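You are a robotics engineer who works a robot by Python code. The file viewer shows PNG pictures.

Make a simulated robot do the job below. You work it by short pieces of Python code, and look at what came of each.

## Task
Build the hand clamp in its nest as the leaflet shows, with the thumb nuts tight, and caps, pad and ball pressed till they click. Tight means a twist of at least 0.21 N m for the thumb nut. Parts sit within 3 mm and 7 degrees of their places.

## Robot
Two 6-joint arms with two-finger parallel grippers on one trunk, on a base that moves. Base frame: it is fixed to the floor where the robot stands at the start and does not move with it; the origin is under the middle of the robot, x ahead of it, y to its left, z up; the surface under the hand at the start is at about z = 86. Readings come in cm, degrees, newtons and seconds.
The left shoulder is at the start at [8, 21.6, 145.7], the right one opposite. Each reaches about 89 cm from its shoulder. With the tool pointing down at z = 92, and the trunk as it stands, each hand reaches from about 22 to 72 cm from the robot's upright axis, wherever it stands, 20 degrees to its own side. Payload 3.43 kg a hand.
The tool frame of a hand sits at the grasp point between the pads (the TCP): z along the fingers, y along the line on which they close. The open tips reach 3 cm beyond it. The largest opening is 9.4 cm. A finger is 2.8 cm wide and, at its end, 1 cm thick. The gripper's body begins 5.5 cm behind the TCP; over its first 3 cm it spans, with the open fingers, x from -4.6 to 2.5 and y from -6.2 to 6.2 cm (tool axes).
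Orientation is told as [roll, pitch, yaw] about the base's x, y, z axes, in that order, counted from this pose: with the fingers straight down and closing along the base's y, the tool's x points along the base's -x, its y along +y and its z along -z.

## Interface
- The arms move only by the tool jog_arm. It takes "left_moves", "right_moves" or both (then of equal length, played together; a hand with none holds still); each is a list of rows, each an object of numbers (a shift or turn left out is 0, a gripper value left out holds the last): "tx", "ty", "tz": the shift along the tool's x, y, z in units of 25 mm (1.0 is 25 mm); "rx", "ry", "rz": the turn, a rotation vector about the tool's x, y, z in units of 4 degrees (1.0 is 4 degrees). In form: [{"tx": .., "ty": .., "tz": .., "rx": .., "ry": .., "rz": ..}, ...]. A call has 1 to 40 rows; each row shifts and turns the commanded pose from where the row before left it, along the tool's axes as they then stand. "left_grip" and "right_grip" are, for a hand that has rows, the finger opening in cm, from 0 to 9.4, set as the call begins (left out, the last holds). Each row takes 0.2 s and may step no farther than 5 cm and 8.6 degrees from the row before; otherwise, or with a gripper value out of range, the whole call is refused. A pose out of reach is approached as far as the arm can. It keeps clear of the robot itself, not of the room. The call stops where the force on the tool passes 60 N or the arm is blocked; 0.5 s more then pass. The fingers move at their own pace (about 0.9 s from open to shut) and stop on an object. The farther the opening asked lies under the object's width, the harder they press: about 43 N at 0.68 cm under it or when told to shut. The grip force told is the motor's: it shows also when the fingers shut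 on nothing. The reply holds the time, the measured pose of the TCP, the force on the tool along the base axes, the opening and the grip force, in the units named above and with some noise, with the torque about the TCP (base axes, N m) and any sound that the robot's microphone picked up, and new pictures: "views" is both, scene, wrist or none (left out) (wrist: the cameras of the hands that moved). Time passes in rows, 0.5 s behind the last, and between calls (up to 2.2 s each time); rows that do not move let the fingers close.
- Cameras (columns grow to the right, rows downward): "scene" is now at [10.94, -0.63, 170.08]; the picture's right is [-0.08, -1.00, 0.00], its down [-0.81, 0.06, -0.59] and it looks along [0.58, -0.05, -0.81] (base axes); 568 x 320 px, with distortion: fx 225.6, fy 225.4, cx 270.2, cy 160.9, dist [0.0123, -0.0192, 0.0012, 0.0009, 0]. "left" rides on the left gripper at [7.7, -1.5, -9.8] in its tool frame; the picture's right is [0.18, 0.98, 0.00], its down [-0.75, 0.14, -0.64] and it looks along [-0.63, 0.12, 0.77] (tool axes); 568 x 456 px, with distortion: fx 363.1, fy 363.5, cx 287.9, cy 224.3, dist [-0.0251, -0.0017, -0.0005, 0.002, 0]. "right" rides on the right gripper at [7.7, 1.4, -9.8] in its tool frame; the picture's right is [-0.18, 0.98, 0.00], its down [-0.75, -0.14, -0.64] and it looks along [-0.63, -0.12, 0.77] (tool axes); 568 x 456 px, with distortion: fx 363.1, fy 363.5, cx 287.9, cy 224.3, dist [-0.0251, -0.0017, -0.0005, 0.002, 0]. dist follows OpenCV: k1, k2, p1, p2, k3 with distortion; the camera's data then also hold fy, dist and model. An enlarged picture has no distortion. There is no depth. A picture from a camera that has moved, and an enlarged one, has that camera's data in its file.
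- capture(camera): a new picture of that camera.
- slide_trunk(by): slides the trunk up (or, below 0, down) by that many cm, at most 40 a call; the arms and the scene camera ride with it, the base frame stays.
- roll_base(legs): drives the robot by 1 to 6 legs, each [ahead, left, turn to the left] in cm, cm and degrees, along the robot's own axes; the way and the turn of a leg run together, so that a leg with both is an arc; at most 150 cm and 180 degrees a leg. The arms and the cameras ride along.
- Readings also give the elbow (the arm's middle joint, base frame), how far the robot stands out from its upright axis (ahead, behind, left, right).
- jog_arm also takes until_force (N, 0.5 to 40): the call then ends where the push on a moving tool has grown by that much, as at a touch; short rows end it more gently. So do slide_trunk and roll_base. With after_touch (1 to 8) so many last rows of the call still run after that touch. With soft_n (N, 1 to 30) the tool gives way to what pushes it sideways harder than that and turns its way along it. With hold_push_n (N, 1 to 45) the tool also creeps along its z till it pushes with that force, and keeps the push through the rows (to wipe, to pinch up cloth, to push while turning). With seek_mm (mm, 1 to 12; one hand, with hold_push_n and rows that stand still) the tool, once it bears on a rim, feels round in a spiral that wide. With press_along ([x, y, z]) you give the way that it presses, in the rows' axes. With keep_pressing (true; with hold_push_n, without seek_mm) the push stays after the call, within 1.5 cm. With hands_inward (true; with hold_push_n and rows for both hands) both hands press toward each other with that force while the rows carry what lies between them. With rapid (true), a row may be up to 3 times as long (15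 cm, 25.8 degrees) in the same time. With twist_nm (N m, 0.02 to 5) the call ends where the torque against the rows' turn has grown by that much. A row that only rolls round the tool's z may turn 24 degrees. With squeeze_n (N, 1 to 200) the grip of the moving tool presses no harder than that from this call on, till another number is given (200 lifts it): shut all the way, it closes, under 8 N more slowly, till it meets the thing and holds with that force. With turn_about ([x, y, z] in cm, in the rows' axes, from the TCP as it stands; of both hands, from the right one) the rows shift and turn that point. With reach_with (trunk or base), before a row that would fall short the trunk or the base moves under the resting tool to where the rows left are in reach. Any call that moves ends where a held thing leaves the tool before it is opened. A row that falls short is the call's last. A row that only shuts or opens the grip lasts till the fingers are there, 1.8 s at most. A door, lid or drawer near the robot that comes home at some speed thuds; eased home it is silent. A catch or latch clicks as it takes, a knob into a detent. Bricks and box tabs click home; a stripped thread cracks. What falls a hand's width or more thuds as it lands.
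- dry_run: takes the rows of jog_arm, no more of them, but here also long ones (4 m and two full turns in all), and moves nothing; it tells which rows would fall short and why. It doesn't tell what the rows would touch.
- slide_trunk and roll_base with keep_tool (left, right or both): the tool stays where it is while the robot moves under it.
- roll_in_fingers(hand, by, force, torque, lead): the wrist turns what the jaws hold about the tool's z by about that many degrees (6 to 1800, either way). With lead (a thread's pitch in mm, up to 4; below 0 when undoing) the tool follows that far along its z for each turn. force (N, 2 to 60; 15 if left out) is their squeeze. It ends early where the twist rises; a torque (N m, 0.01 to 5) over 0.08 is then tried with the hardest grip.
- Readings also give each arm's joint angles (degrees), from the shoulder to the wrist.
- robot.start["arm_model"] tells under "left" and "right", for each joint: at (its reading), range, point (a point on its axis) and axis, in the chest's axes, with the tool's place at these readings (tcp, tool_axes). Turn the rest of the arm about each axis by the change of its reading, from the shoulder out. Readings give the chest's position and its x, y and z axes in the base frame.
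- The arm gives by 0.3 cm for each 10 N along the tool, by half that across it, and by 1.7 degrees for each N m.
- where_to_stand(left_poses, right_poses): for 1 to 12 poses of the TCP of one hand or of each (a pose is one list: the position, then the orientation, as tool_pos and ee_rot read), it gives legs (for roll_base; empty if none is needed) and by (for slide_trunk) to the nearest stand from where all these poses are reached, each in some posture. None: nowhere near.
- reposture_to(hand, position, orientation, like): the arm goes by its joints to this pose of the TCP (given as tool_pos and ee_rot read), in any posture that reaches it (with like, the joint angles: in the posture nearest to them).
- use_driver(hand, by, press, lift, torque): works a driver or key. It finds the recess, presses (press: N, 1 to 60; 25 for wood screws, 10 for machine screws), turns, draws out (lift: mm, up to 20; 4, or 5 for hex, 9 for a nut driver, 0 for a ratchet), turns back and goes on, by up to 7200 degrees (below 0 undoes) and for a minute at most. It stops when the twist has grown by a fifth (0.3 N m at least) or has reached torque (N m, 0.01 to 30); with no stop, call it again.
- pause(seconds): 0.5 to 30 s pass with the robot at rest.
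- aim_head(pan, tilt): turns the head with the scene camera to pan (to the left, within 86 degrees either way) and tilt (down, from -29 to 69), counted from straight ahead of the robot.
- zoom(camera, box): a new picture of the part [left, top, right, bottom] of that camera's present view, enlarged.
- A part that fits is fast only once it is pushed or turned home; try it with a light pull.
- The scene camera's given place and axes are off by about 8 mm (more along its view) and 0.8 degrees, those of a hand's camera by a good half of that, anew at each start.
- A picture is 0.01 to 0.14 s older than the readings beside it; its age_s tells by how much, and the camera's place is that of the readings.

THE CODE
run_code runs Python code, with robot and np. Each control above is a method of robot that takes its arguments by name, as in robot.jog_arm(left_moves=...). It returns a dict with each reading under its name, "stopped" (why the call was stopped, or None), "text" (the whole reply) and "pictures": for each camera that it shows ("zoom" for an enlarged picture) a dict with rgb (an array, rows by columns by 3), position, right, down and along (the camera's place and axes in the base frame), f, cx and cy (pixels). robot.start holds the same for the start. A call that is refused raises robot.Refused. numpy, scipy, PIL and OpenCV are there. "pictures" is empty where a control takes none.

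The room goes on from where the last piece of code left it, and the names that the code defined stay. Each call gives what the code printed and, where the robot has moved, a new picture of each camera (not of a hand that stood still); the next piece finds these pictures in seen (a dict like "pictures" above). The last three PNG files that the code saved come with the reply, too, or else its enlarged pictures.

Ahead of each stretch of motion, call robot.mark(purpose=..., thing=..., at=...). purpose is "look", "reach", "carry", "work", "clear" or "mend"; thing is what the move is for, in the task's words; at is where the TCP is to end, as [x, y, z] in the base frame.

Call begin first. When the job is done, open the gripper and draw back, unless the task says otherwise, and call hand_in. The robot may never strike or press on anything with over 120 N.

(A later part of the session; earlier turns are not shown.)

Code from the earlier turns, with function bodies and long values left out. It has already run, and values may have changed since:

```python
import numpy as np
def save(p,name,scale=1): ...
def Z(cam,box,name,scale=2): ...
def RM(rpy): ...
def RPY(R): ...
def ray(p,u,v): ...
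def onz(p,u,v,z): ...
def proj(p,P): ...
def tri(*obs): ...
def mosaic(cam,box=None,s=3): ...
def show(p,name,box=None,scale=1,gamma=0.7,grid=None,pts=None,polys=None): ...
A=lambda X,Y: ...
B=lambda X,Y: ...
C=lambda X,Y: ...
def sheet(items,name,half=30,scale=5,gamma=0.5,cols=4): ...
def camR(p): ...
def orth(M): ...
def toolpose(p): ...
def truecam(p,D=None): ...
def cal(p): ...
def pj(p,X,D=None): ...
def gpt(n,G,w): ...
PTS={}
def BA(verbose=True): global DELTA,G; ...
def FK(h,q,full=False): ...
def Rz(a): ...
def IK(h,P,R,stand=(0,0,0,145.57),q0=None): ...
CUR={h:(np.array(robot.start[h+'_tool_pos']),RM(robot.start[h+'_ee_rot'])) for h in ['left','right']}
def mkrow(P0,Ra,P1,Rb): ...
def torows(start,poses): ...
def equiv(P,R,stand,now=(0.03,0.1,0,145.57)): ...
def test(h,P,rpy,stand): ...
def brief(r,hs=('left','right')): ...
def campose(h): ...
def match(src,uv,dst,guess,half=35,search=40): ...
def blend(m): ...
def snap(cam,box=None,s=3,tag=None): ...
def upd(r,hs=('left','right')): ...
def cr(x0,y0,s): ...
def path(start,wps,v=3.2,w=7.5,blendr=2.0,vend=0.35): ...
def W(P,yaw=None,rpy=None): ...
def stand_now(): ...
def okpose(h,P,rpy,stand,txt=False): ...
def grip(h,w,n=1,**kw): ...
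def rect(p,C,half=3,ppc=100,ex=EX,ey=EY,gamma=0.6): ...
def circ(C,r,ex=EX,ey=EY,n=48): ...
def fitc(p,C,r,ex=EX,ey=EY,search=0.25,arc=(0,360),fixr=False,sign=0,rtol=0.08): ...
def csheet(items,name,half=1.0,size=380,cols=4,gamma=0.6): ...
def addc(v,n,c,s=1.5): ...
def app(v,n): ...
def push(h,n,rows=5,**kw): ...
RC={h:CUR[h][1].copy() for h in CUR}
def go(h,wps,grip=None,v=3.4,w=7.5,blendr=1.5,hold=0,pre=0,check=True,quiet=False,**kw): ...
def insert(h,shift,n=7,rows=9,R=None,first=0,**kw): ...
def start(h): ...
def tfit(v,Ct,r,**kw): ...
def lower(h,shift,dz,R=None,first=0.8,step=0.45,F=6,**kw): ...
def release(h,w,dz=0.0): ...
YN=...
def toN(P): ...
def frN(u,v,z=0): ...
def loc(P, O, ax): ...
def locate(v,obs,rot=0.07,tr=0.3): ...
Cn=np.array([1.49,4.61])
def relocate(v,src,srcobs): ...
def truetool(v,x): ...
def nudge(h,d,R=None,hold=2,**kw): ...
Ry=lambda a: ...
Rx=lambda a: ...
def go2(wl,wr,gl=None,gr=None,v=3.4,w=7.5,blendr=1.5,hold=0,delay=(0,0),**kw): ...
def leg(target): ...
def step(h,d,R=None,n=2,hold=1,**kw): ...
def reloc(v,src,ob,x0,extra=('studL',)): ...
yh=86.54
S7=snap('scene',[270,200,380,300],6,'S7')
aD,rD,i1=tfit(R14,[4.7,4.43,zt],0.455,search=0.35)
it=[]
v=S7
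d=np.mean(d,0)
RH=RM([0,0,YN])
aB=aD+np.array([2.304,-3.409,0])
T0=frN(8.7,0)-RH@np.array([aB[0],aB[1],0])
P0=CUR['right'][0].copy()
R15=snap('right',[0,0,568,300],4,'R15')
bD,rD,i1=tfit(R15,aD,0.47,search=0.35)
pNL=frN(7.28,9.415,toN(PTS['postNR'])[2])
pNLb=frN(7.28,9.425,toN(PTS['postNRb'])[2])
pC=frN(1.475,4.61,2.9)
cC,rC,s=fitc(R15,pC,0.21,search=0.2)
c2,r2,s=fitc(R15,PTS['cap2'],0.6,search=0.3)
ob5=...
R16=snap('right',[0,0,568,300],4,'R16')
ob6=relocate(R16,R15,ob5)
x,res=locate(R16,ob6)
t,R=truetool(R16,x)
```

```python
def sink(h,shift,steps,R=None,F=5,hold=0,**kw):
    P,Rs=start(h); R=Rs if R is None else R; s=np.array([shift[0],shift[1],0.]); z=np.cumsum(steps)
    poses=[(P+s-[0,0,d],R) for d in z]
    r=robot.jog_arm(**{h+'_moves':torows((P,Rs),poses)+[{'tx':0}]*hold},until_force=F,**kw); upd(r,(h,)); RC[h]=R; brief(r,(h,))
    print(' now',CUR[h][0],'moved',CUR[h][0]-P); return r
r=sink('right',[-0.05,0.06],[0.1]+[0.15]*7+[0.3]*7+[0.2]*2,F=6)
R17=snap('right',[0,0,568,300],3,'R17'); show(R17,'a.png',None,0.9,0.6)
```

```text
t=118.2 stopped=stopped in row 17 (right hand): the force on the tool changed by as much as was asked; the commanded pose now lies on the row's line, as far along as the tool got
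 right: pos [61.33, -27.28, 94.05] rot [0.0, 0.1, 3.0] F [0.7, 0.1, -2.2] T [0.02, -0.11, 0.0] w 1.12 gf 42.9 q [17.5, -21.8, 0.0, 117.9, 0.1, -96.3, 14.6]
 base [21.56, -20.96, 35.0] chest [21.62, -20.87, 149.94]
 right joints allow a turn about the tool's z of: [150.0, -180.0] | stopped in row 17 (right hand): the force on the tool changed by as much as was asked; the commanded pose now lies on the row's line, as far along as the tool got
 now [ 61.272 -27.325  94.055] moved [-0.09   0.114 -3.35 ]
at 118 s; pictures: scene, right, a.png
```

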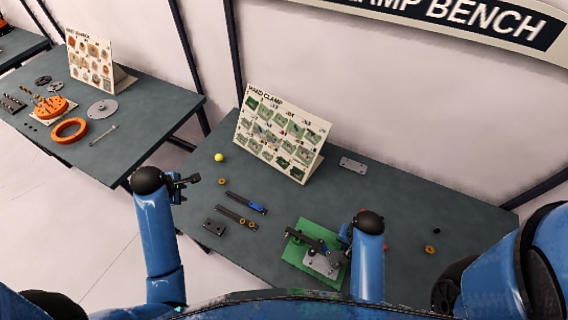

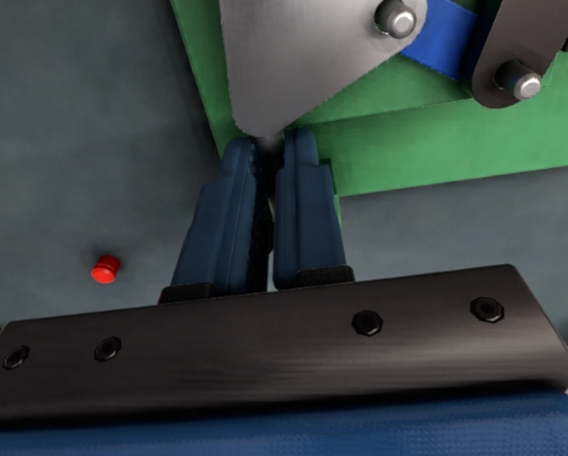

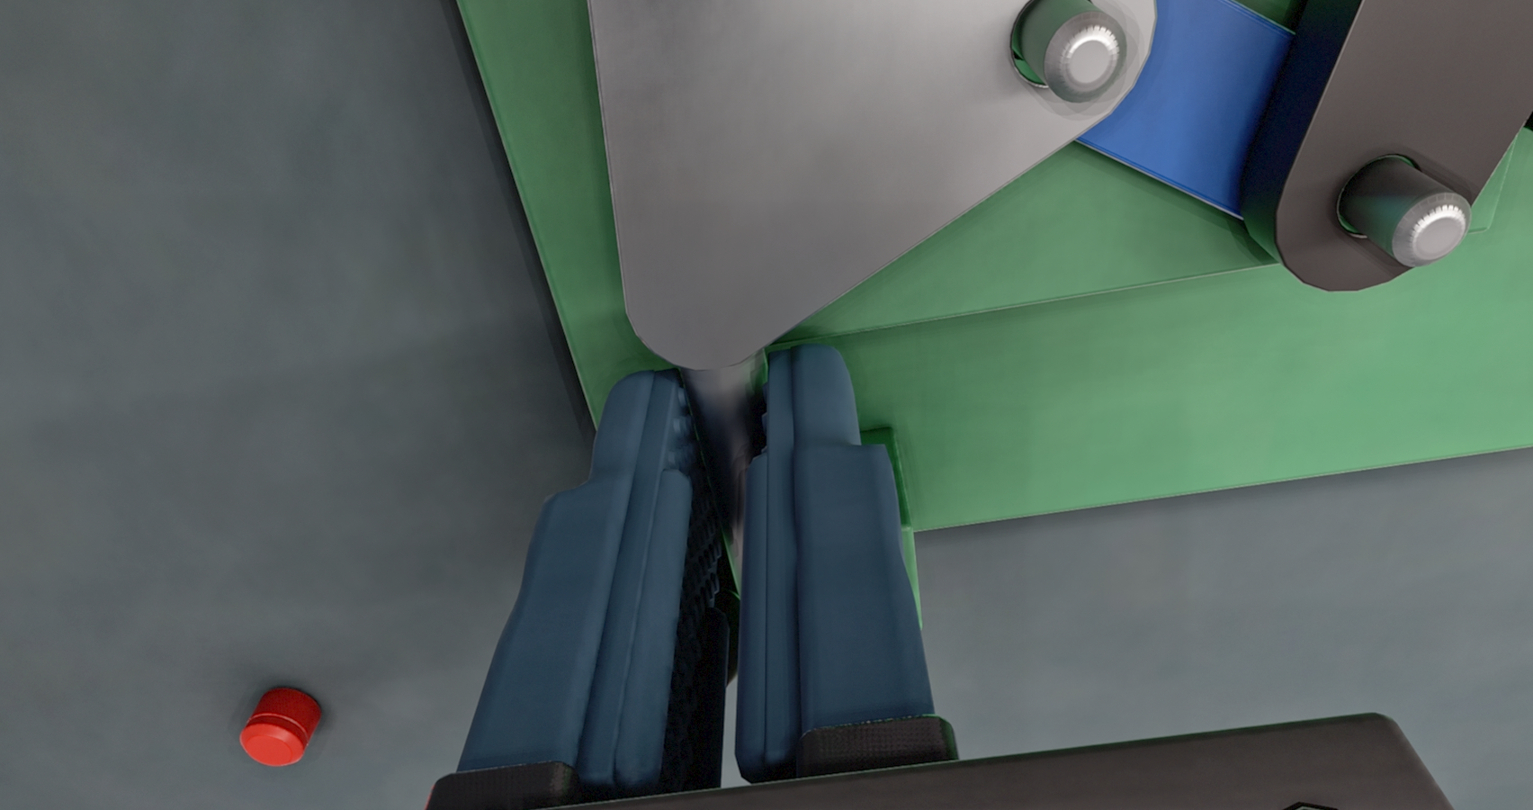

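```python
st=stand_now()
for nm,X,yw in (('link',(PTS['uh']+PTS['uh2'])/2,92.5),('w3',PTS['w3'],92.5),('A',frN(0,0),YN),('B',frN(8.7,0),YN),('S1',PTS['studL'],YN),('S2',PTS['studR'],YN),('cover',frN(4.35,-1.7),-87)):
    print(nm,[(okpose('right',[X[0],X[1],z],[0,0,yw],st),round(IK('right',[X[0],X[1],z],RM([0,0,yw]),st)[2])) for z in (90 if nm in('link','w3') else 93.5,100.5)])
P0=CUR['right'][0].copy(); P=(PTS['uh']+PTS['uh2'])/2
robot.mark(purpose='clear',thing='handle',at=[float(P0[0]),float(P0[1]),99])
r=release('right',3.1)
robot.mark(purpose='reach',thing='upper link',at=[float(P[0]),float(P[1]),90.05])
r=go('right',[W([P0[0],P0[1],98.6],YN),W([62,-19,99],25),W([P[0],P[1]-2,95],90),W([P[0],P[1],92.3],92.55)],v=3.6,hold=2)
R18=snap('right',[180,0,568,260],4,'R18'); it=[]
for n,rr in (('uh',.45),('uh2',.45),('w3',1.05),('w4',1.05)):
    c,r_,s=fitc(R18,PTS[n],rr,search=0.35); print(n,c-PTS[n],r_); it.append((R18,c,r_))
csheet(it,'a.png')
S8=snap('scene',[270,200,380,300],6,'S8'); show(S8,'b.png',None,2,0.7)
```

```text
link [(True, 31), (True, 11)]
w3 [(True, 29), (True, 10)]
A [(True, 21), (True, 8)]
B [(True, 24), (True, 12)]
S1 [(True, 23), (True, 10)]
S2 [(True, 22), (True, 9)]
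cover [(True, 24), (True, 11)]
t=119.2 stopped=None
 right: pos [61.28, -27.39, 94.01] rot [0.0, 0.1, 3.0] F [0.4, 0.4, 0.5] T [0.0, -0.03, -0.02] w 3.1 gf 0.1 q [17.5, -21.9, 0.0, 117.9, 0.1, -96.2, 14.5]
 base [21.55, -20.97, 35.0] chest [21.55, -20.89, 149.9]
 right joints allow a turn about the tool's z of: [150.0, -180.0]
t=123.1 stopped=None
 right: pos [59.67, 9.5, 92.09] rot [-0.1, 0.2, 92.4] F [0.4, 0.1, -0.2] T [0.01, 0.01, -0.05] w 3.1 gf 0.1 q [-31.2, 20.2, 0.0, 68.4, -0.2, -88.6, -26.2]
 base [21.55, -20.97, 35.0] chest [21.55, -20.89, 149.9]
 right joints allow a turn about the tool's z of: [190.0, -140.0]
 off [-0.136  0.142 -0.229] [-0.164 -0.095 -0.154] 18 rows
uh [-0.11  -0.095  0.   ] 0.4518593663848697
uh2 [-0.119 -0.047  0.   ] 0.451213156797744
w3 [-0.049 -0.047  0.   ] 1.0356419923668512
w4 [-0.073 -0.013  0.   ] 1.0350931299297628
at 123 s; pictures: scene, right, a.png, b.png
```

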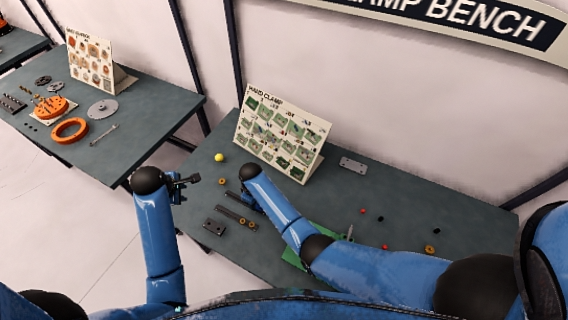

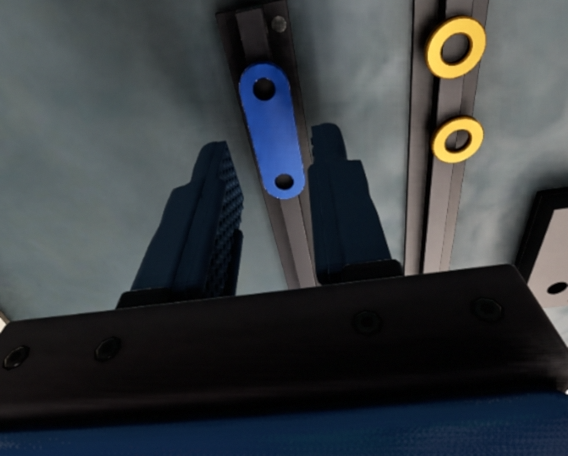

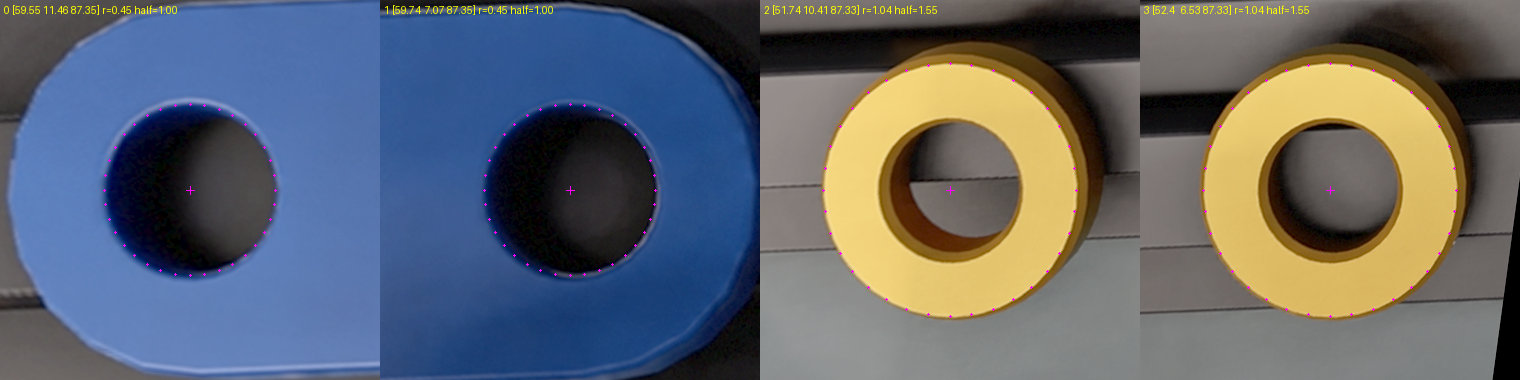

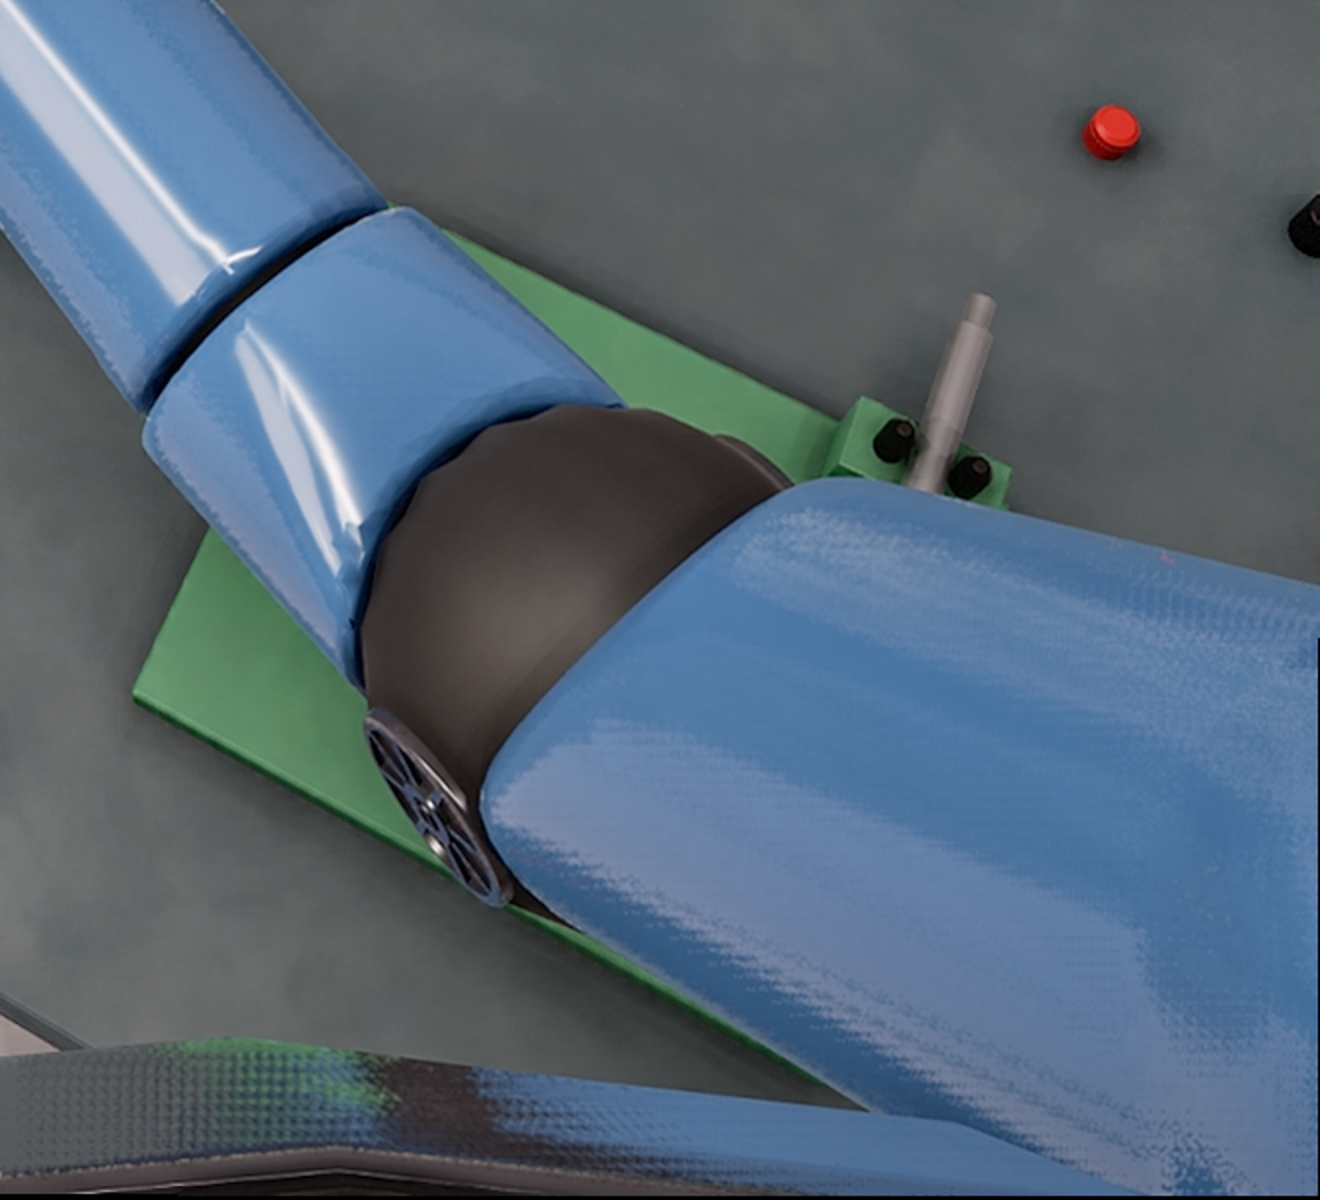

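```python
x,res=locate(R18,[(PTS[n],pj(R18,i[1]),1.5) for n,i in zip(('uh','uh2','w3','w4'),it)]); print(x,res); t,R=truetool(R18,x)
for n,i in zip(('uh','uh2','w3','w4'),it): addc(R18,n,i[1])
c=(PTS['uh']+PTS['uh2'])/2; d=c-t; print(d,t)
r=step('right',[0.7*d[0],0.7*d[1],90.0-t[2]-0.1],R=RM([0,0,92.6]),n=3,hold=0)
r=grip('right',0,squeeze_n=20)
v=snap('right',[180,40,400,260],4,'R19'); zt=CUR['right'][0][2]+x[2]-87.345
a1,r1_,i1=tfit(v,[2.22,0,zt],0.45,search=0.3); a2,r2_,i2=tfit(v,[-2.22,0,zt],0.45,search=0.3); print(a1,r1_,a2,r2_,np.linalg.norm(a1-a2))
csheet([i1,i2],'b.png'); show(v,'a.png',None,1.2,0.6)
```

```text
[ 0.102 -0.001  0.117  0.01  -0.025  0.066] [ 0.345  0.915  0.144  0.53   0.277 -0.446 -0.654 -0.817]
[ 0.034 -0.141 -4.842] [59.724  9.474 92.188]
t=124.0 stopped=None
 right: pos [60.06, 9.44, 89.97] rot [-0.1, 0.1, 92.9] F [0.2, -0.3, 0.0] T [0.0, -0.01, -0.02] w 3.1 gf 0.0 q [-30.7, 20.8, 0.0, 63.6, -0.2, -84.5, -27.2]
 base [21.55, -20.96, 35.0] chest [21.57, -20.86, 149.9]
 right joints allow a turn about the tool's z of: [200.0, -140.0]
 moved [ 0.392 -0.055 -2.082]
t=125.4 stopped=None
 right: pos [60.1, 9.26, 89.98] rot [-0.1, 0.1, 92.9] F [-0.3, 0.1, 0.6] T [-0.01, 0.0, -0.01] w 1.94 gf 21.1 q [-30.8, 20.8, 0.0, 63.6, -0.2, -84.5, -27.1]
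 base [21.55, -20.97, 35.0] chest [21.54, -20.89, 149.9]
 right joints allow a turn about the tool's z of: [200.0, -140.0]
[ 2.073 -0.014  2.757] 0.44003134969123947 [-2.43  -0.031  2.757] 0.45898729852128606 4.503187125389185
at 125 s; pictures: scene, right, b.png, a.png
```

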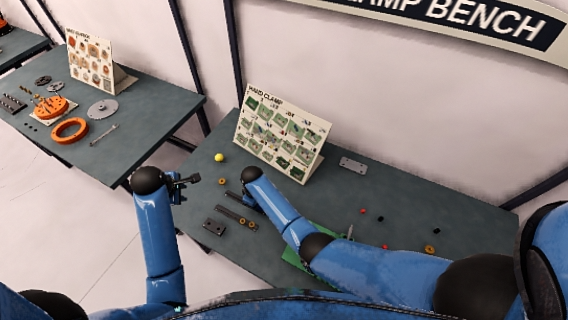

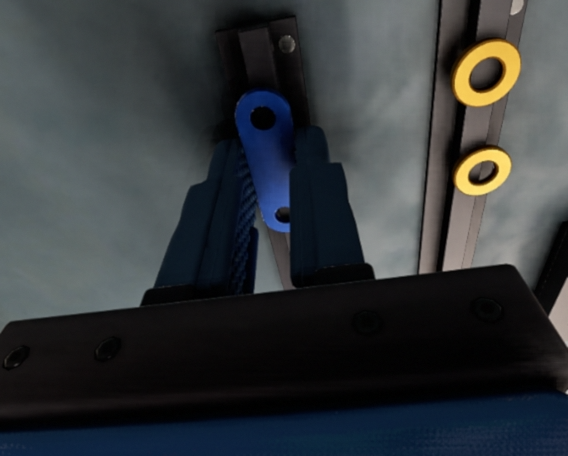

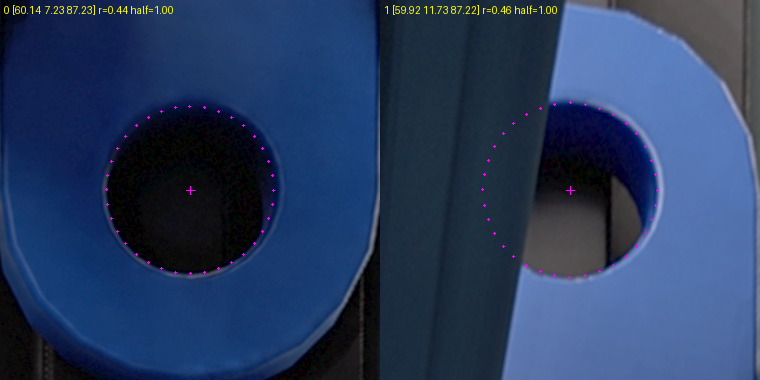

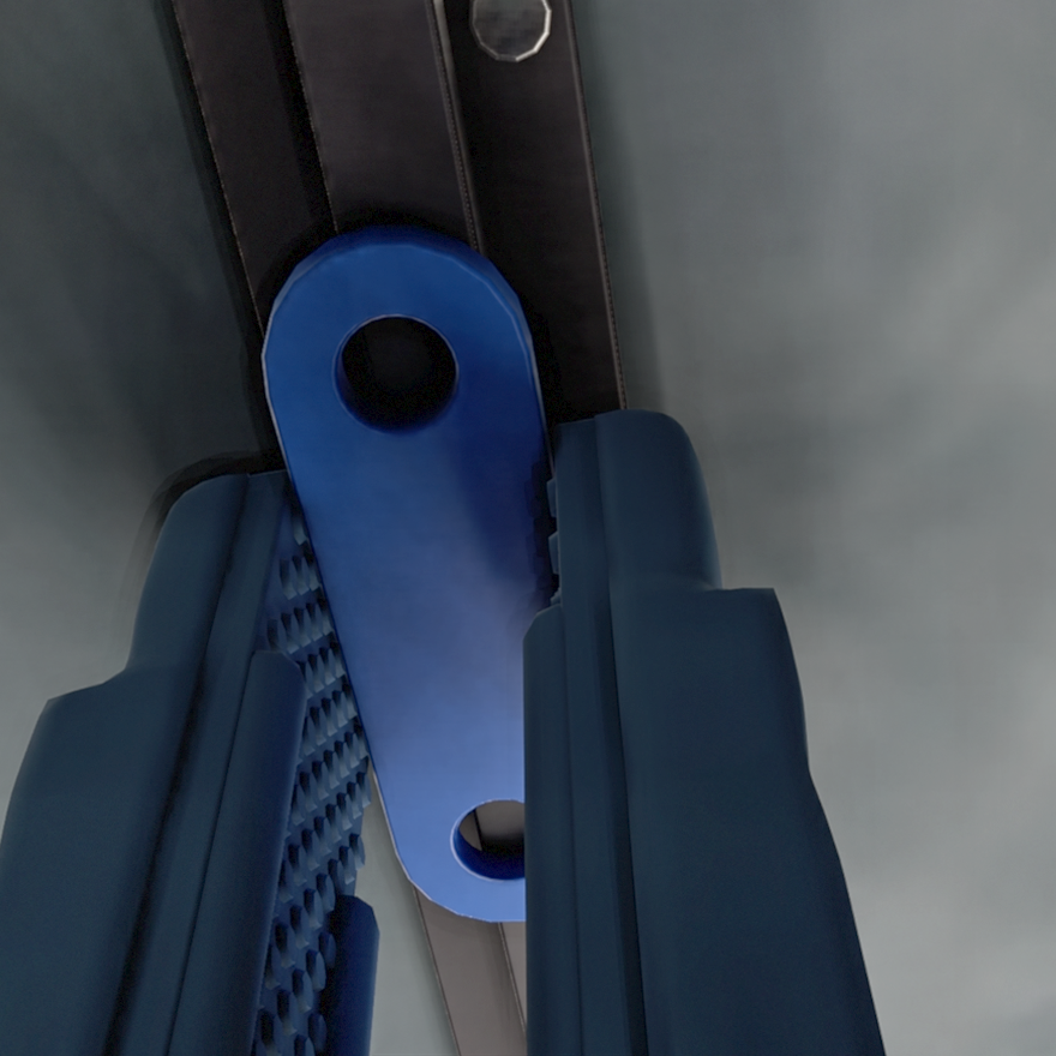

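```python
Cn=np.array([1.475,4.62]); Dn=np.array([5.29,2.32]); M=frN(*(Cn+Dn)/2); dCD=frN(*Cn)-frN(*Dn); YL=np.degrees(np.arctan2(dCD[1],dCD[0])); RL=RM([0,0,YL])
T0=M-RL@[-0.09,0,0]; P0=CUR['right'][0].copy()
robot.mark(purpose='carry',thing='upper link',at=[float(T0[0]),float(T0[1]),94.7])
r=go('right',[W(P0+[0,0,2.5],92.6),W([59.5,-3,97.5],80),W([T0[0]+0.3,T0[1]+2,98.7],YL),W([T0[0],T0[1],97.8],YL)],v=3.4,hold=2)
R20=snap('right',[0,0,568,300],4,'R20'); show(R20,'a.png',None,0.7,0.6,grid=100,pts=[pj(R20,PTS[n]) for n in ('studL','studR','blkFL','blkFR','nestNL','nestFL','gLn','gLf','gRi','gRo')]+[pj(R20,frN(0,0,3.3)),pj(R20,frN(*Cn,2.9)),pj(R20,frN(*Dn,2.9))])
a1,r1_,i1=tfit(R20,[2.13,0,2.62],0.45,search=0.2); a2,r2_,i2=tfit(R20,[-2.32,0,2.62],0.45,search=0.2); print(a1,r1_,a2,r2_,np.linalg.norm(a1-a2))
cD,rD,s=fitc(R20,frN(*Dn,2.9),0.21,search=0.3); cC,rC,s=fitc(R20,frN(*Cn,2.9),0.21,search=0.3); c2,r2,s=fitc(R20,PTS['studL'],0.305,search=0.3,fixr=True)
csheet([i1,i2,(R20,cD,rD),(R20,c2,r2)],'b.png'); print(c2-PTS['studL'],cD-frN(*Dn,2.9))
```

```text
t=128.5 stopped=None
 right: pos [57.57, -21.14, 98.06] rot [0.1, 0.2, 61.7] F [-0.8, 0.1, -0.7] T [0.01, 0.02, 0.0] w 1.94 gf 21.1 q [-1.8, -22.4, 0.0, 125.2, 0.0, -103.1, -25.0]
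 base [21.55, -20.96, 35.0] chest [21.57, -20.88, 149.9]
 right joints allow a turn about the tool's z of: [190.0, -140.0]
 off [0.02  0.143 0.192] [-0.046  0.219  0.137] 15 rows
[2.137 0.014 2.62 ] 0.4477199829359903 [-2.312 -0.004  2.62 ] 0.46049300730273074 4.449644922945875
[0.049 0.184 0.   ] [-0.306 -0.296  0.   ]
at 129 s; pictures: scene, right, a.png, b.png
```

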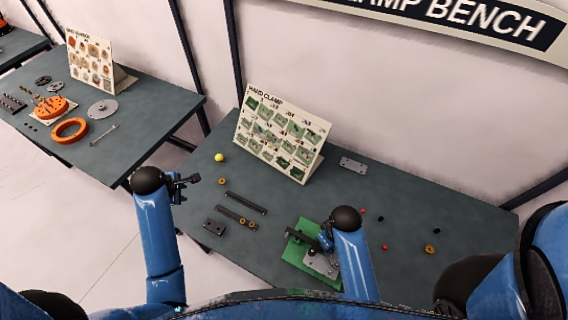

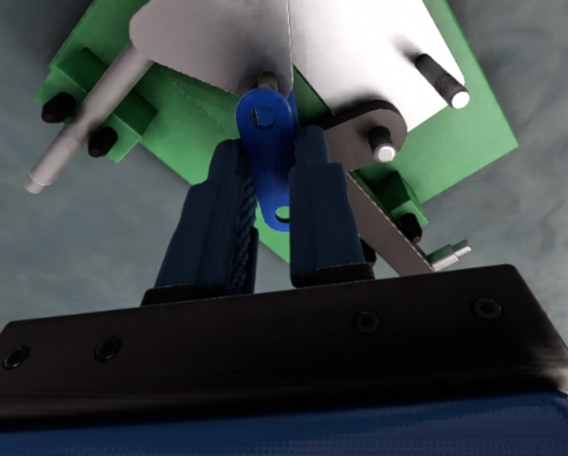

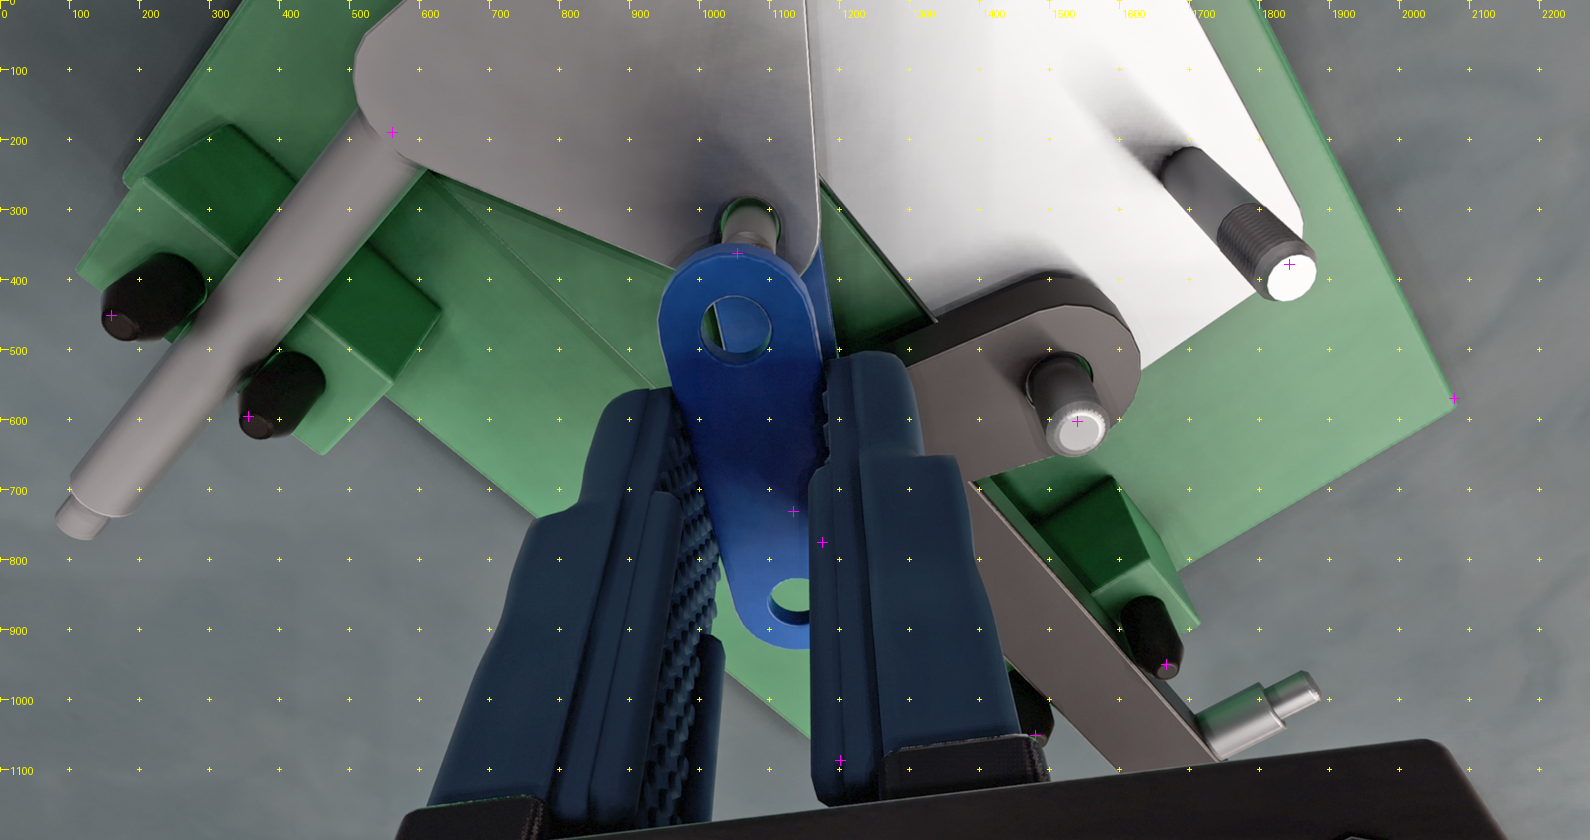

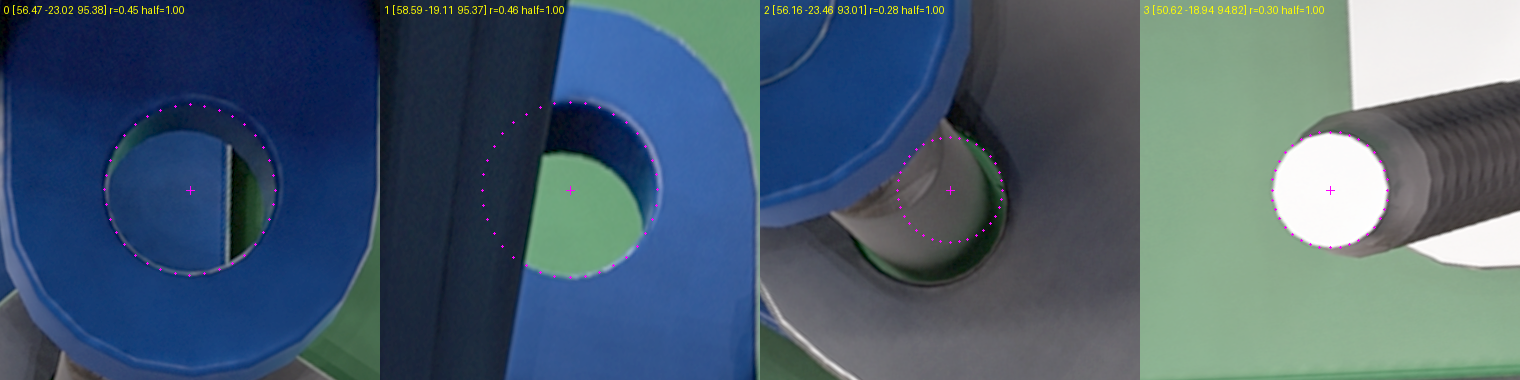

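```python
def nestobs(v,names=('studL','studR','gRo','gRi','gLn','gLf'),x0=np.zeros(3),sheetname='c.png'):
    ob=[];it=[]
    for n in names:
        rr=0.305 if n.startswith('stud') else 0.19
        c,r_,s=fitc(v,PTS[n]-x0[:3],rr,search=0.25 if not np.any(x0) else 0.15,fixr=True,sign=0 if n.startswith('stud') else -1); ob.append((PTS[n],pj(v,c),1.5 if n.startswith('stud') else 2.5)); it.append((v,c,r_))
    csheet(it,sheetname,cols=6,size=250,half=0.7); return ob
ob7=nestobs(R20,('studL','gRo','gRi','gLn'),np.array([-0.05,-0.18,0]))+[(PTS['nestNL'],(1456/.7,408/.7),3)]
x,res=locate(R20,ob7); print(x,res); t,R=truetool(R20,x)
cD,rD,s=fitc(R20,frN(*Dn,1.5)-x[:3],0.46,search=0.15,fixr=True,arc=(150,330)); print('D hole',toN(cD+x[:3]))
cA,rA,s=fitc(R20,frN(0,0,3.3)-x[:3],0.335,search=0.15,fixr=True); print('A',toN(cA+x[:3]))
print('link holes',toN(t+R@[2.135,0.005,2.92]),toN(t+R@[-2.315,0,2.92]),RPY(R),Dn,Cn)
csheet([(R20,cD,rD),(R20,cA,rA)],'b.png')
```

```text
[-0.054 -0.16  -0.029 -0.005 -0.01   0.027] [-0.117 -0.14   0.094  0.243 -0.082 -0.045  0.508  0.575 -0.326 -0.699]
D hole [5.31  2.196 1.5  ]
A [-0.015 -0.021  3.3  ]
link holes [5.307 2.276 4.941] [1.492 4.567 4.93 ] [ 0.159  0.144 61.722] [5.29 2.32] [1.475 4.62 ]
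at 129 s; pictures: c.png, b.png
```

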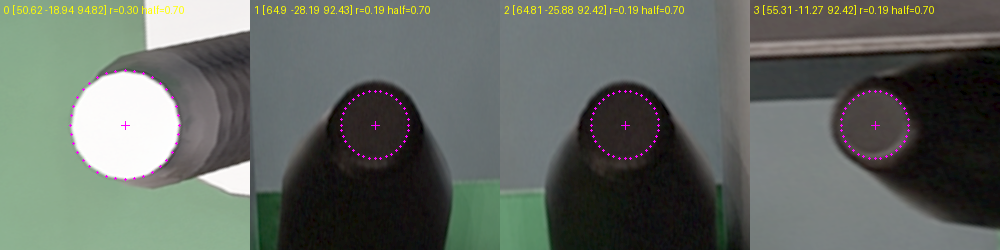

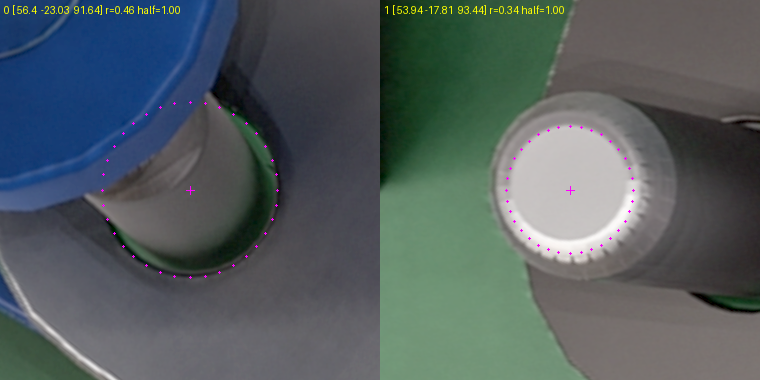

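```python
r=step('right',[0,0.03,-1.65],R=RL,n=3,hold=1)
R21=snap('right',[0,40,568,300],4,'R21')
ob8=nestobs(R21,('studL','gRo','gRi'),x); x,res=locate(R21,ob8); print(x,res); t,R=truetool(R21,x)
print('link holes',toN(t+R@[2.135,0.005,2.92]),toN(t+R@[-2.315,0,2.92]),RPY(R))
show(R21,'a.png',[800,100,1400,850],1.4,0.6)
```

```text
t=129.5 stopped=None
 right: pos [57.3, -21.11, 96.4] rot [0.1, 0.2, 61.7] F [0.2, -0.1, -0.7] T [0.01, 0.03, -0.02] w 1.94 gf 20.5 q [-2.0, -22.6, 0.0, 122.5, 0.0, -100.1, -24.7]
 base [21.55, -20.97, 35.0] chest [21.56, -20.89, 149.9]
 right joints allow a turn about the tool's z of: [190.0, -140.0]
 moved [-0.221  0.025 -1.593]
[ 0.108 -0.061 -0.071 -0.001 -0.005  0.01 ] [-0.007 -0.09   0.174  0.233 -0.208 -0.06 ]
link holes [5.184 2.228 3.308] [1.368 4.517 3.295] [ 0.069  0.168 61.752]
at 130 s; pictures: scene, right, c.png, a.png
```

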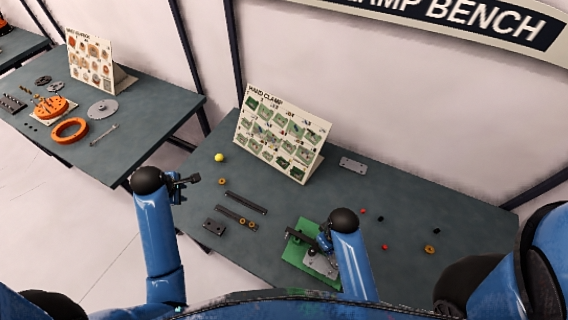

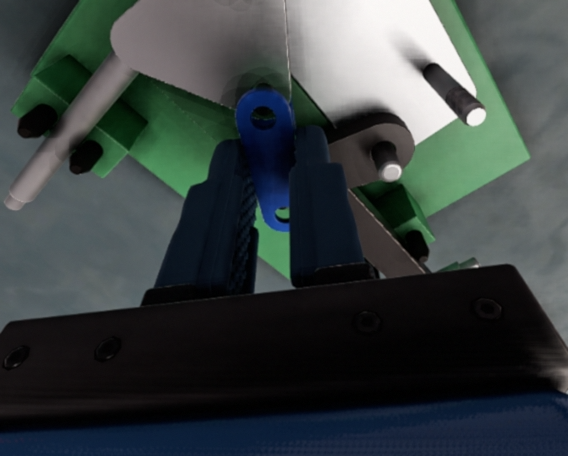

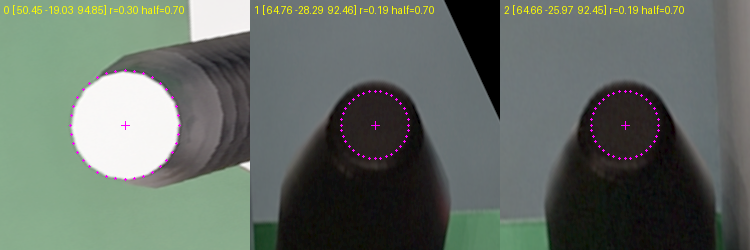

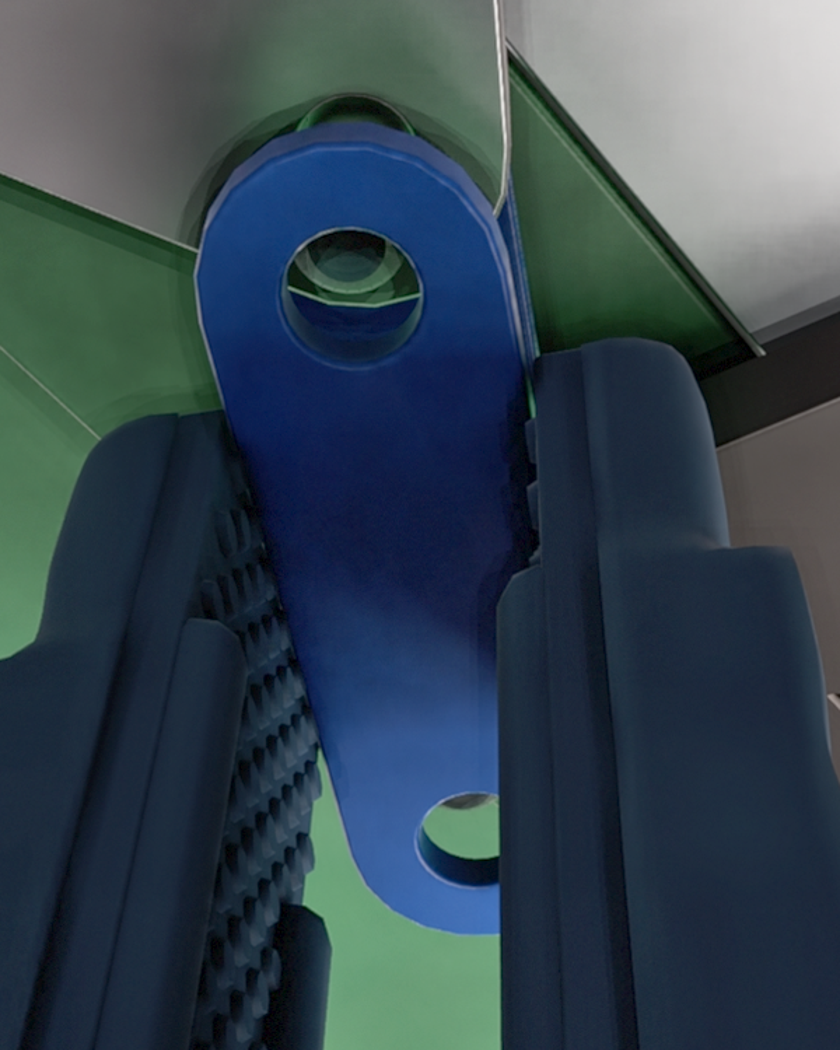

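```python
r=sink('right',[0.03,-0.08],[0.12]+[0.18]*4+[0.22]*4,F=5)
v=snap('right',[180,40,400,260],4,'R22'); show(v,'a.png',None,1.2,0.6)
```

```text
t=132.1 stopped=stopped in row 9 (right hand): the force on the tool changed by as much as was asked; the commanded pose now lies on the row's line, as far along as the tool got
 right: pos [57.44, -21.19, 94.77] rot [0.1, 0.2, 61.7] F [0.6, -0.3, 1.2] T [0.03, -0.05, 0.03] w 1.93 gf 20.8 q [-1.6, -22.7, 0.0, 119.8, 0.0, -97.3, -25.1]
 base [21.55, -20.96, 35.0] chest [21.55, -20.87, 149.9]
 right joints allow a turn about the tool's z of: [190.0, -140.0] | stopped in row 9 (right hand): the force on the tool changed by as much as was asked; the commanded pose now lies on the row's line, as far along as the tool got
 now [ 57.406 -21.252  94.741] moved [ 0.122 -0.133 -1.658]
at 132 s; pictures: scene, right, a.png
```

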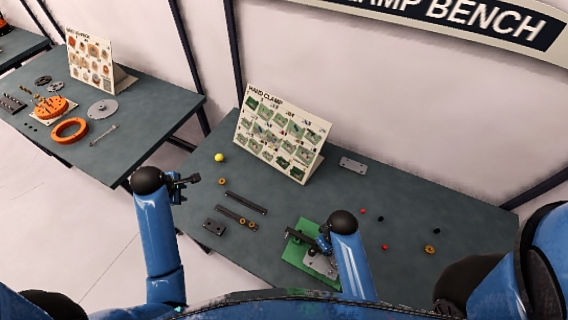

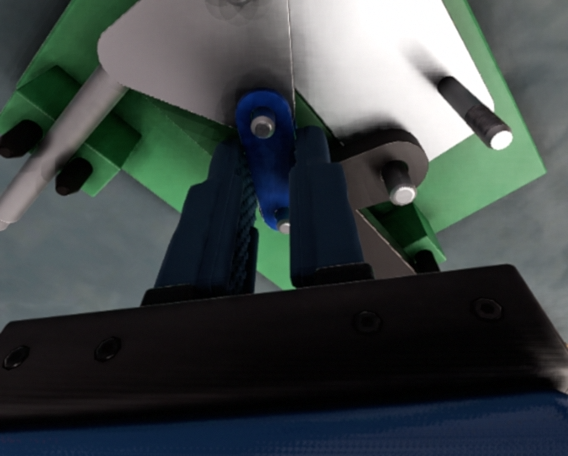

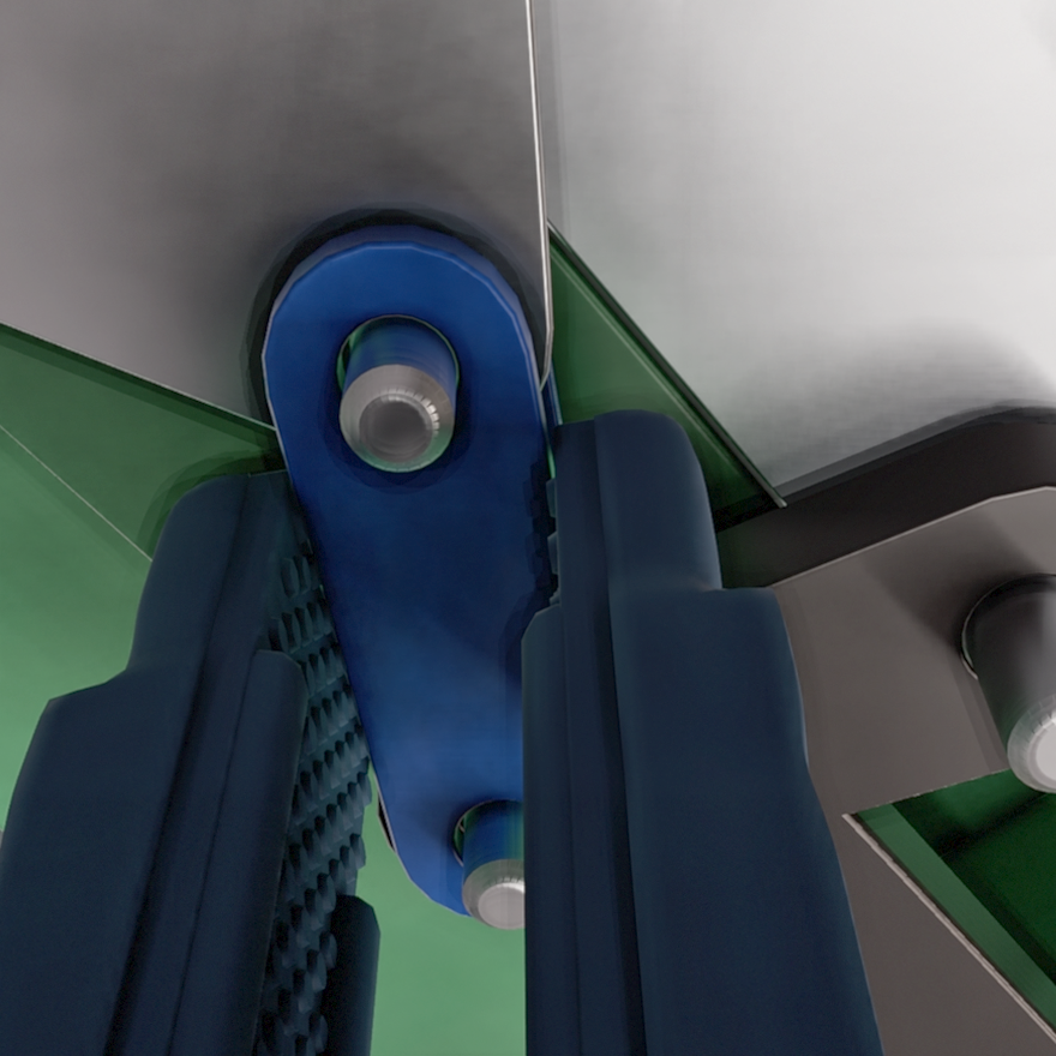

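```python
P0=CUR['right'][0].copy(); P=PTS['cap2']
robot.mark(purpose='clear',thing='upper link',at=[float(P0[0]),float(P0[1]),98.5])
r=release('right',2.9)
robot.mark(purpose='reach',thing='cap',at=[float(P[0]),float(P[1]),89.4])
r=go('right',[W([P0[0],P0[1],98.3],YL),W([68,-30,98],YL),W([P[0],P[1]+1,95],YL),W([P[0],P[1],92.2],YL)],v=3.4,hold=2)
R23=snap('right',[180,40,400,220],5,'R23')
c,r_,s=fitc(R23,PTS['cap2'],0.55,search=0.35); print(c-PTS['cap2'],r_); csheet([(R23,c,r_)],'b.png',size=600,half=1.5)
S9=snap('scene',[270,200,380,300],6,'S9'); show(S9,'a.png',None,2,0.7)
```

```text
t=132.8 stopped=None
 right: pos [57.42, -21.18, 94.77] rot [0.1, 0.2, 61.7] F [0.4, -0.7, 0.7] T [0.05, 0.05, 0.0] w 2.95 gf 0.2 q [-1.6, -22.8, 0.0, 119.8, 0.0, -97.2, -25.1]
 base [21.55, -20.96, 35.0] chest [21.53, -20.88, 149.9]
 right joints allow a turn about the tool's z of: [190.0, -140.0]
t=135.5 stopped=None
 right: pos [70.45, -40.56, 91.96] rot [-0.1, -0.2, 61.5] F [-0.4, 0.5, 0.4] T [0.01, -0.02, 0.02] w 2.95 gf 0.0 q [47.5, -7.7, 0.0, 102.6, 0.2, -94.7, -74.0]
 base [21.55, -20.96, 35.0] chest [21.54, -20.88, 149.9]
 right joints allow a turn about the tool's z of: [240.0, -90.0]
 off [-0.206  0.072 -0.248] [ 0.19  -0.18  -0.109] 13 rows
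[-0.041  0.143  0.   ] 0.5569170652156776
at 136 s; pictures: scene, right, b.png, a.png
```

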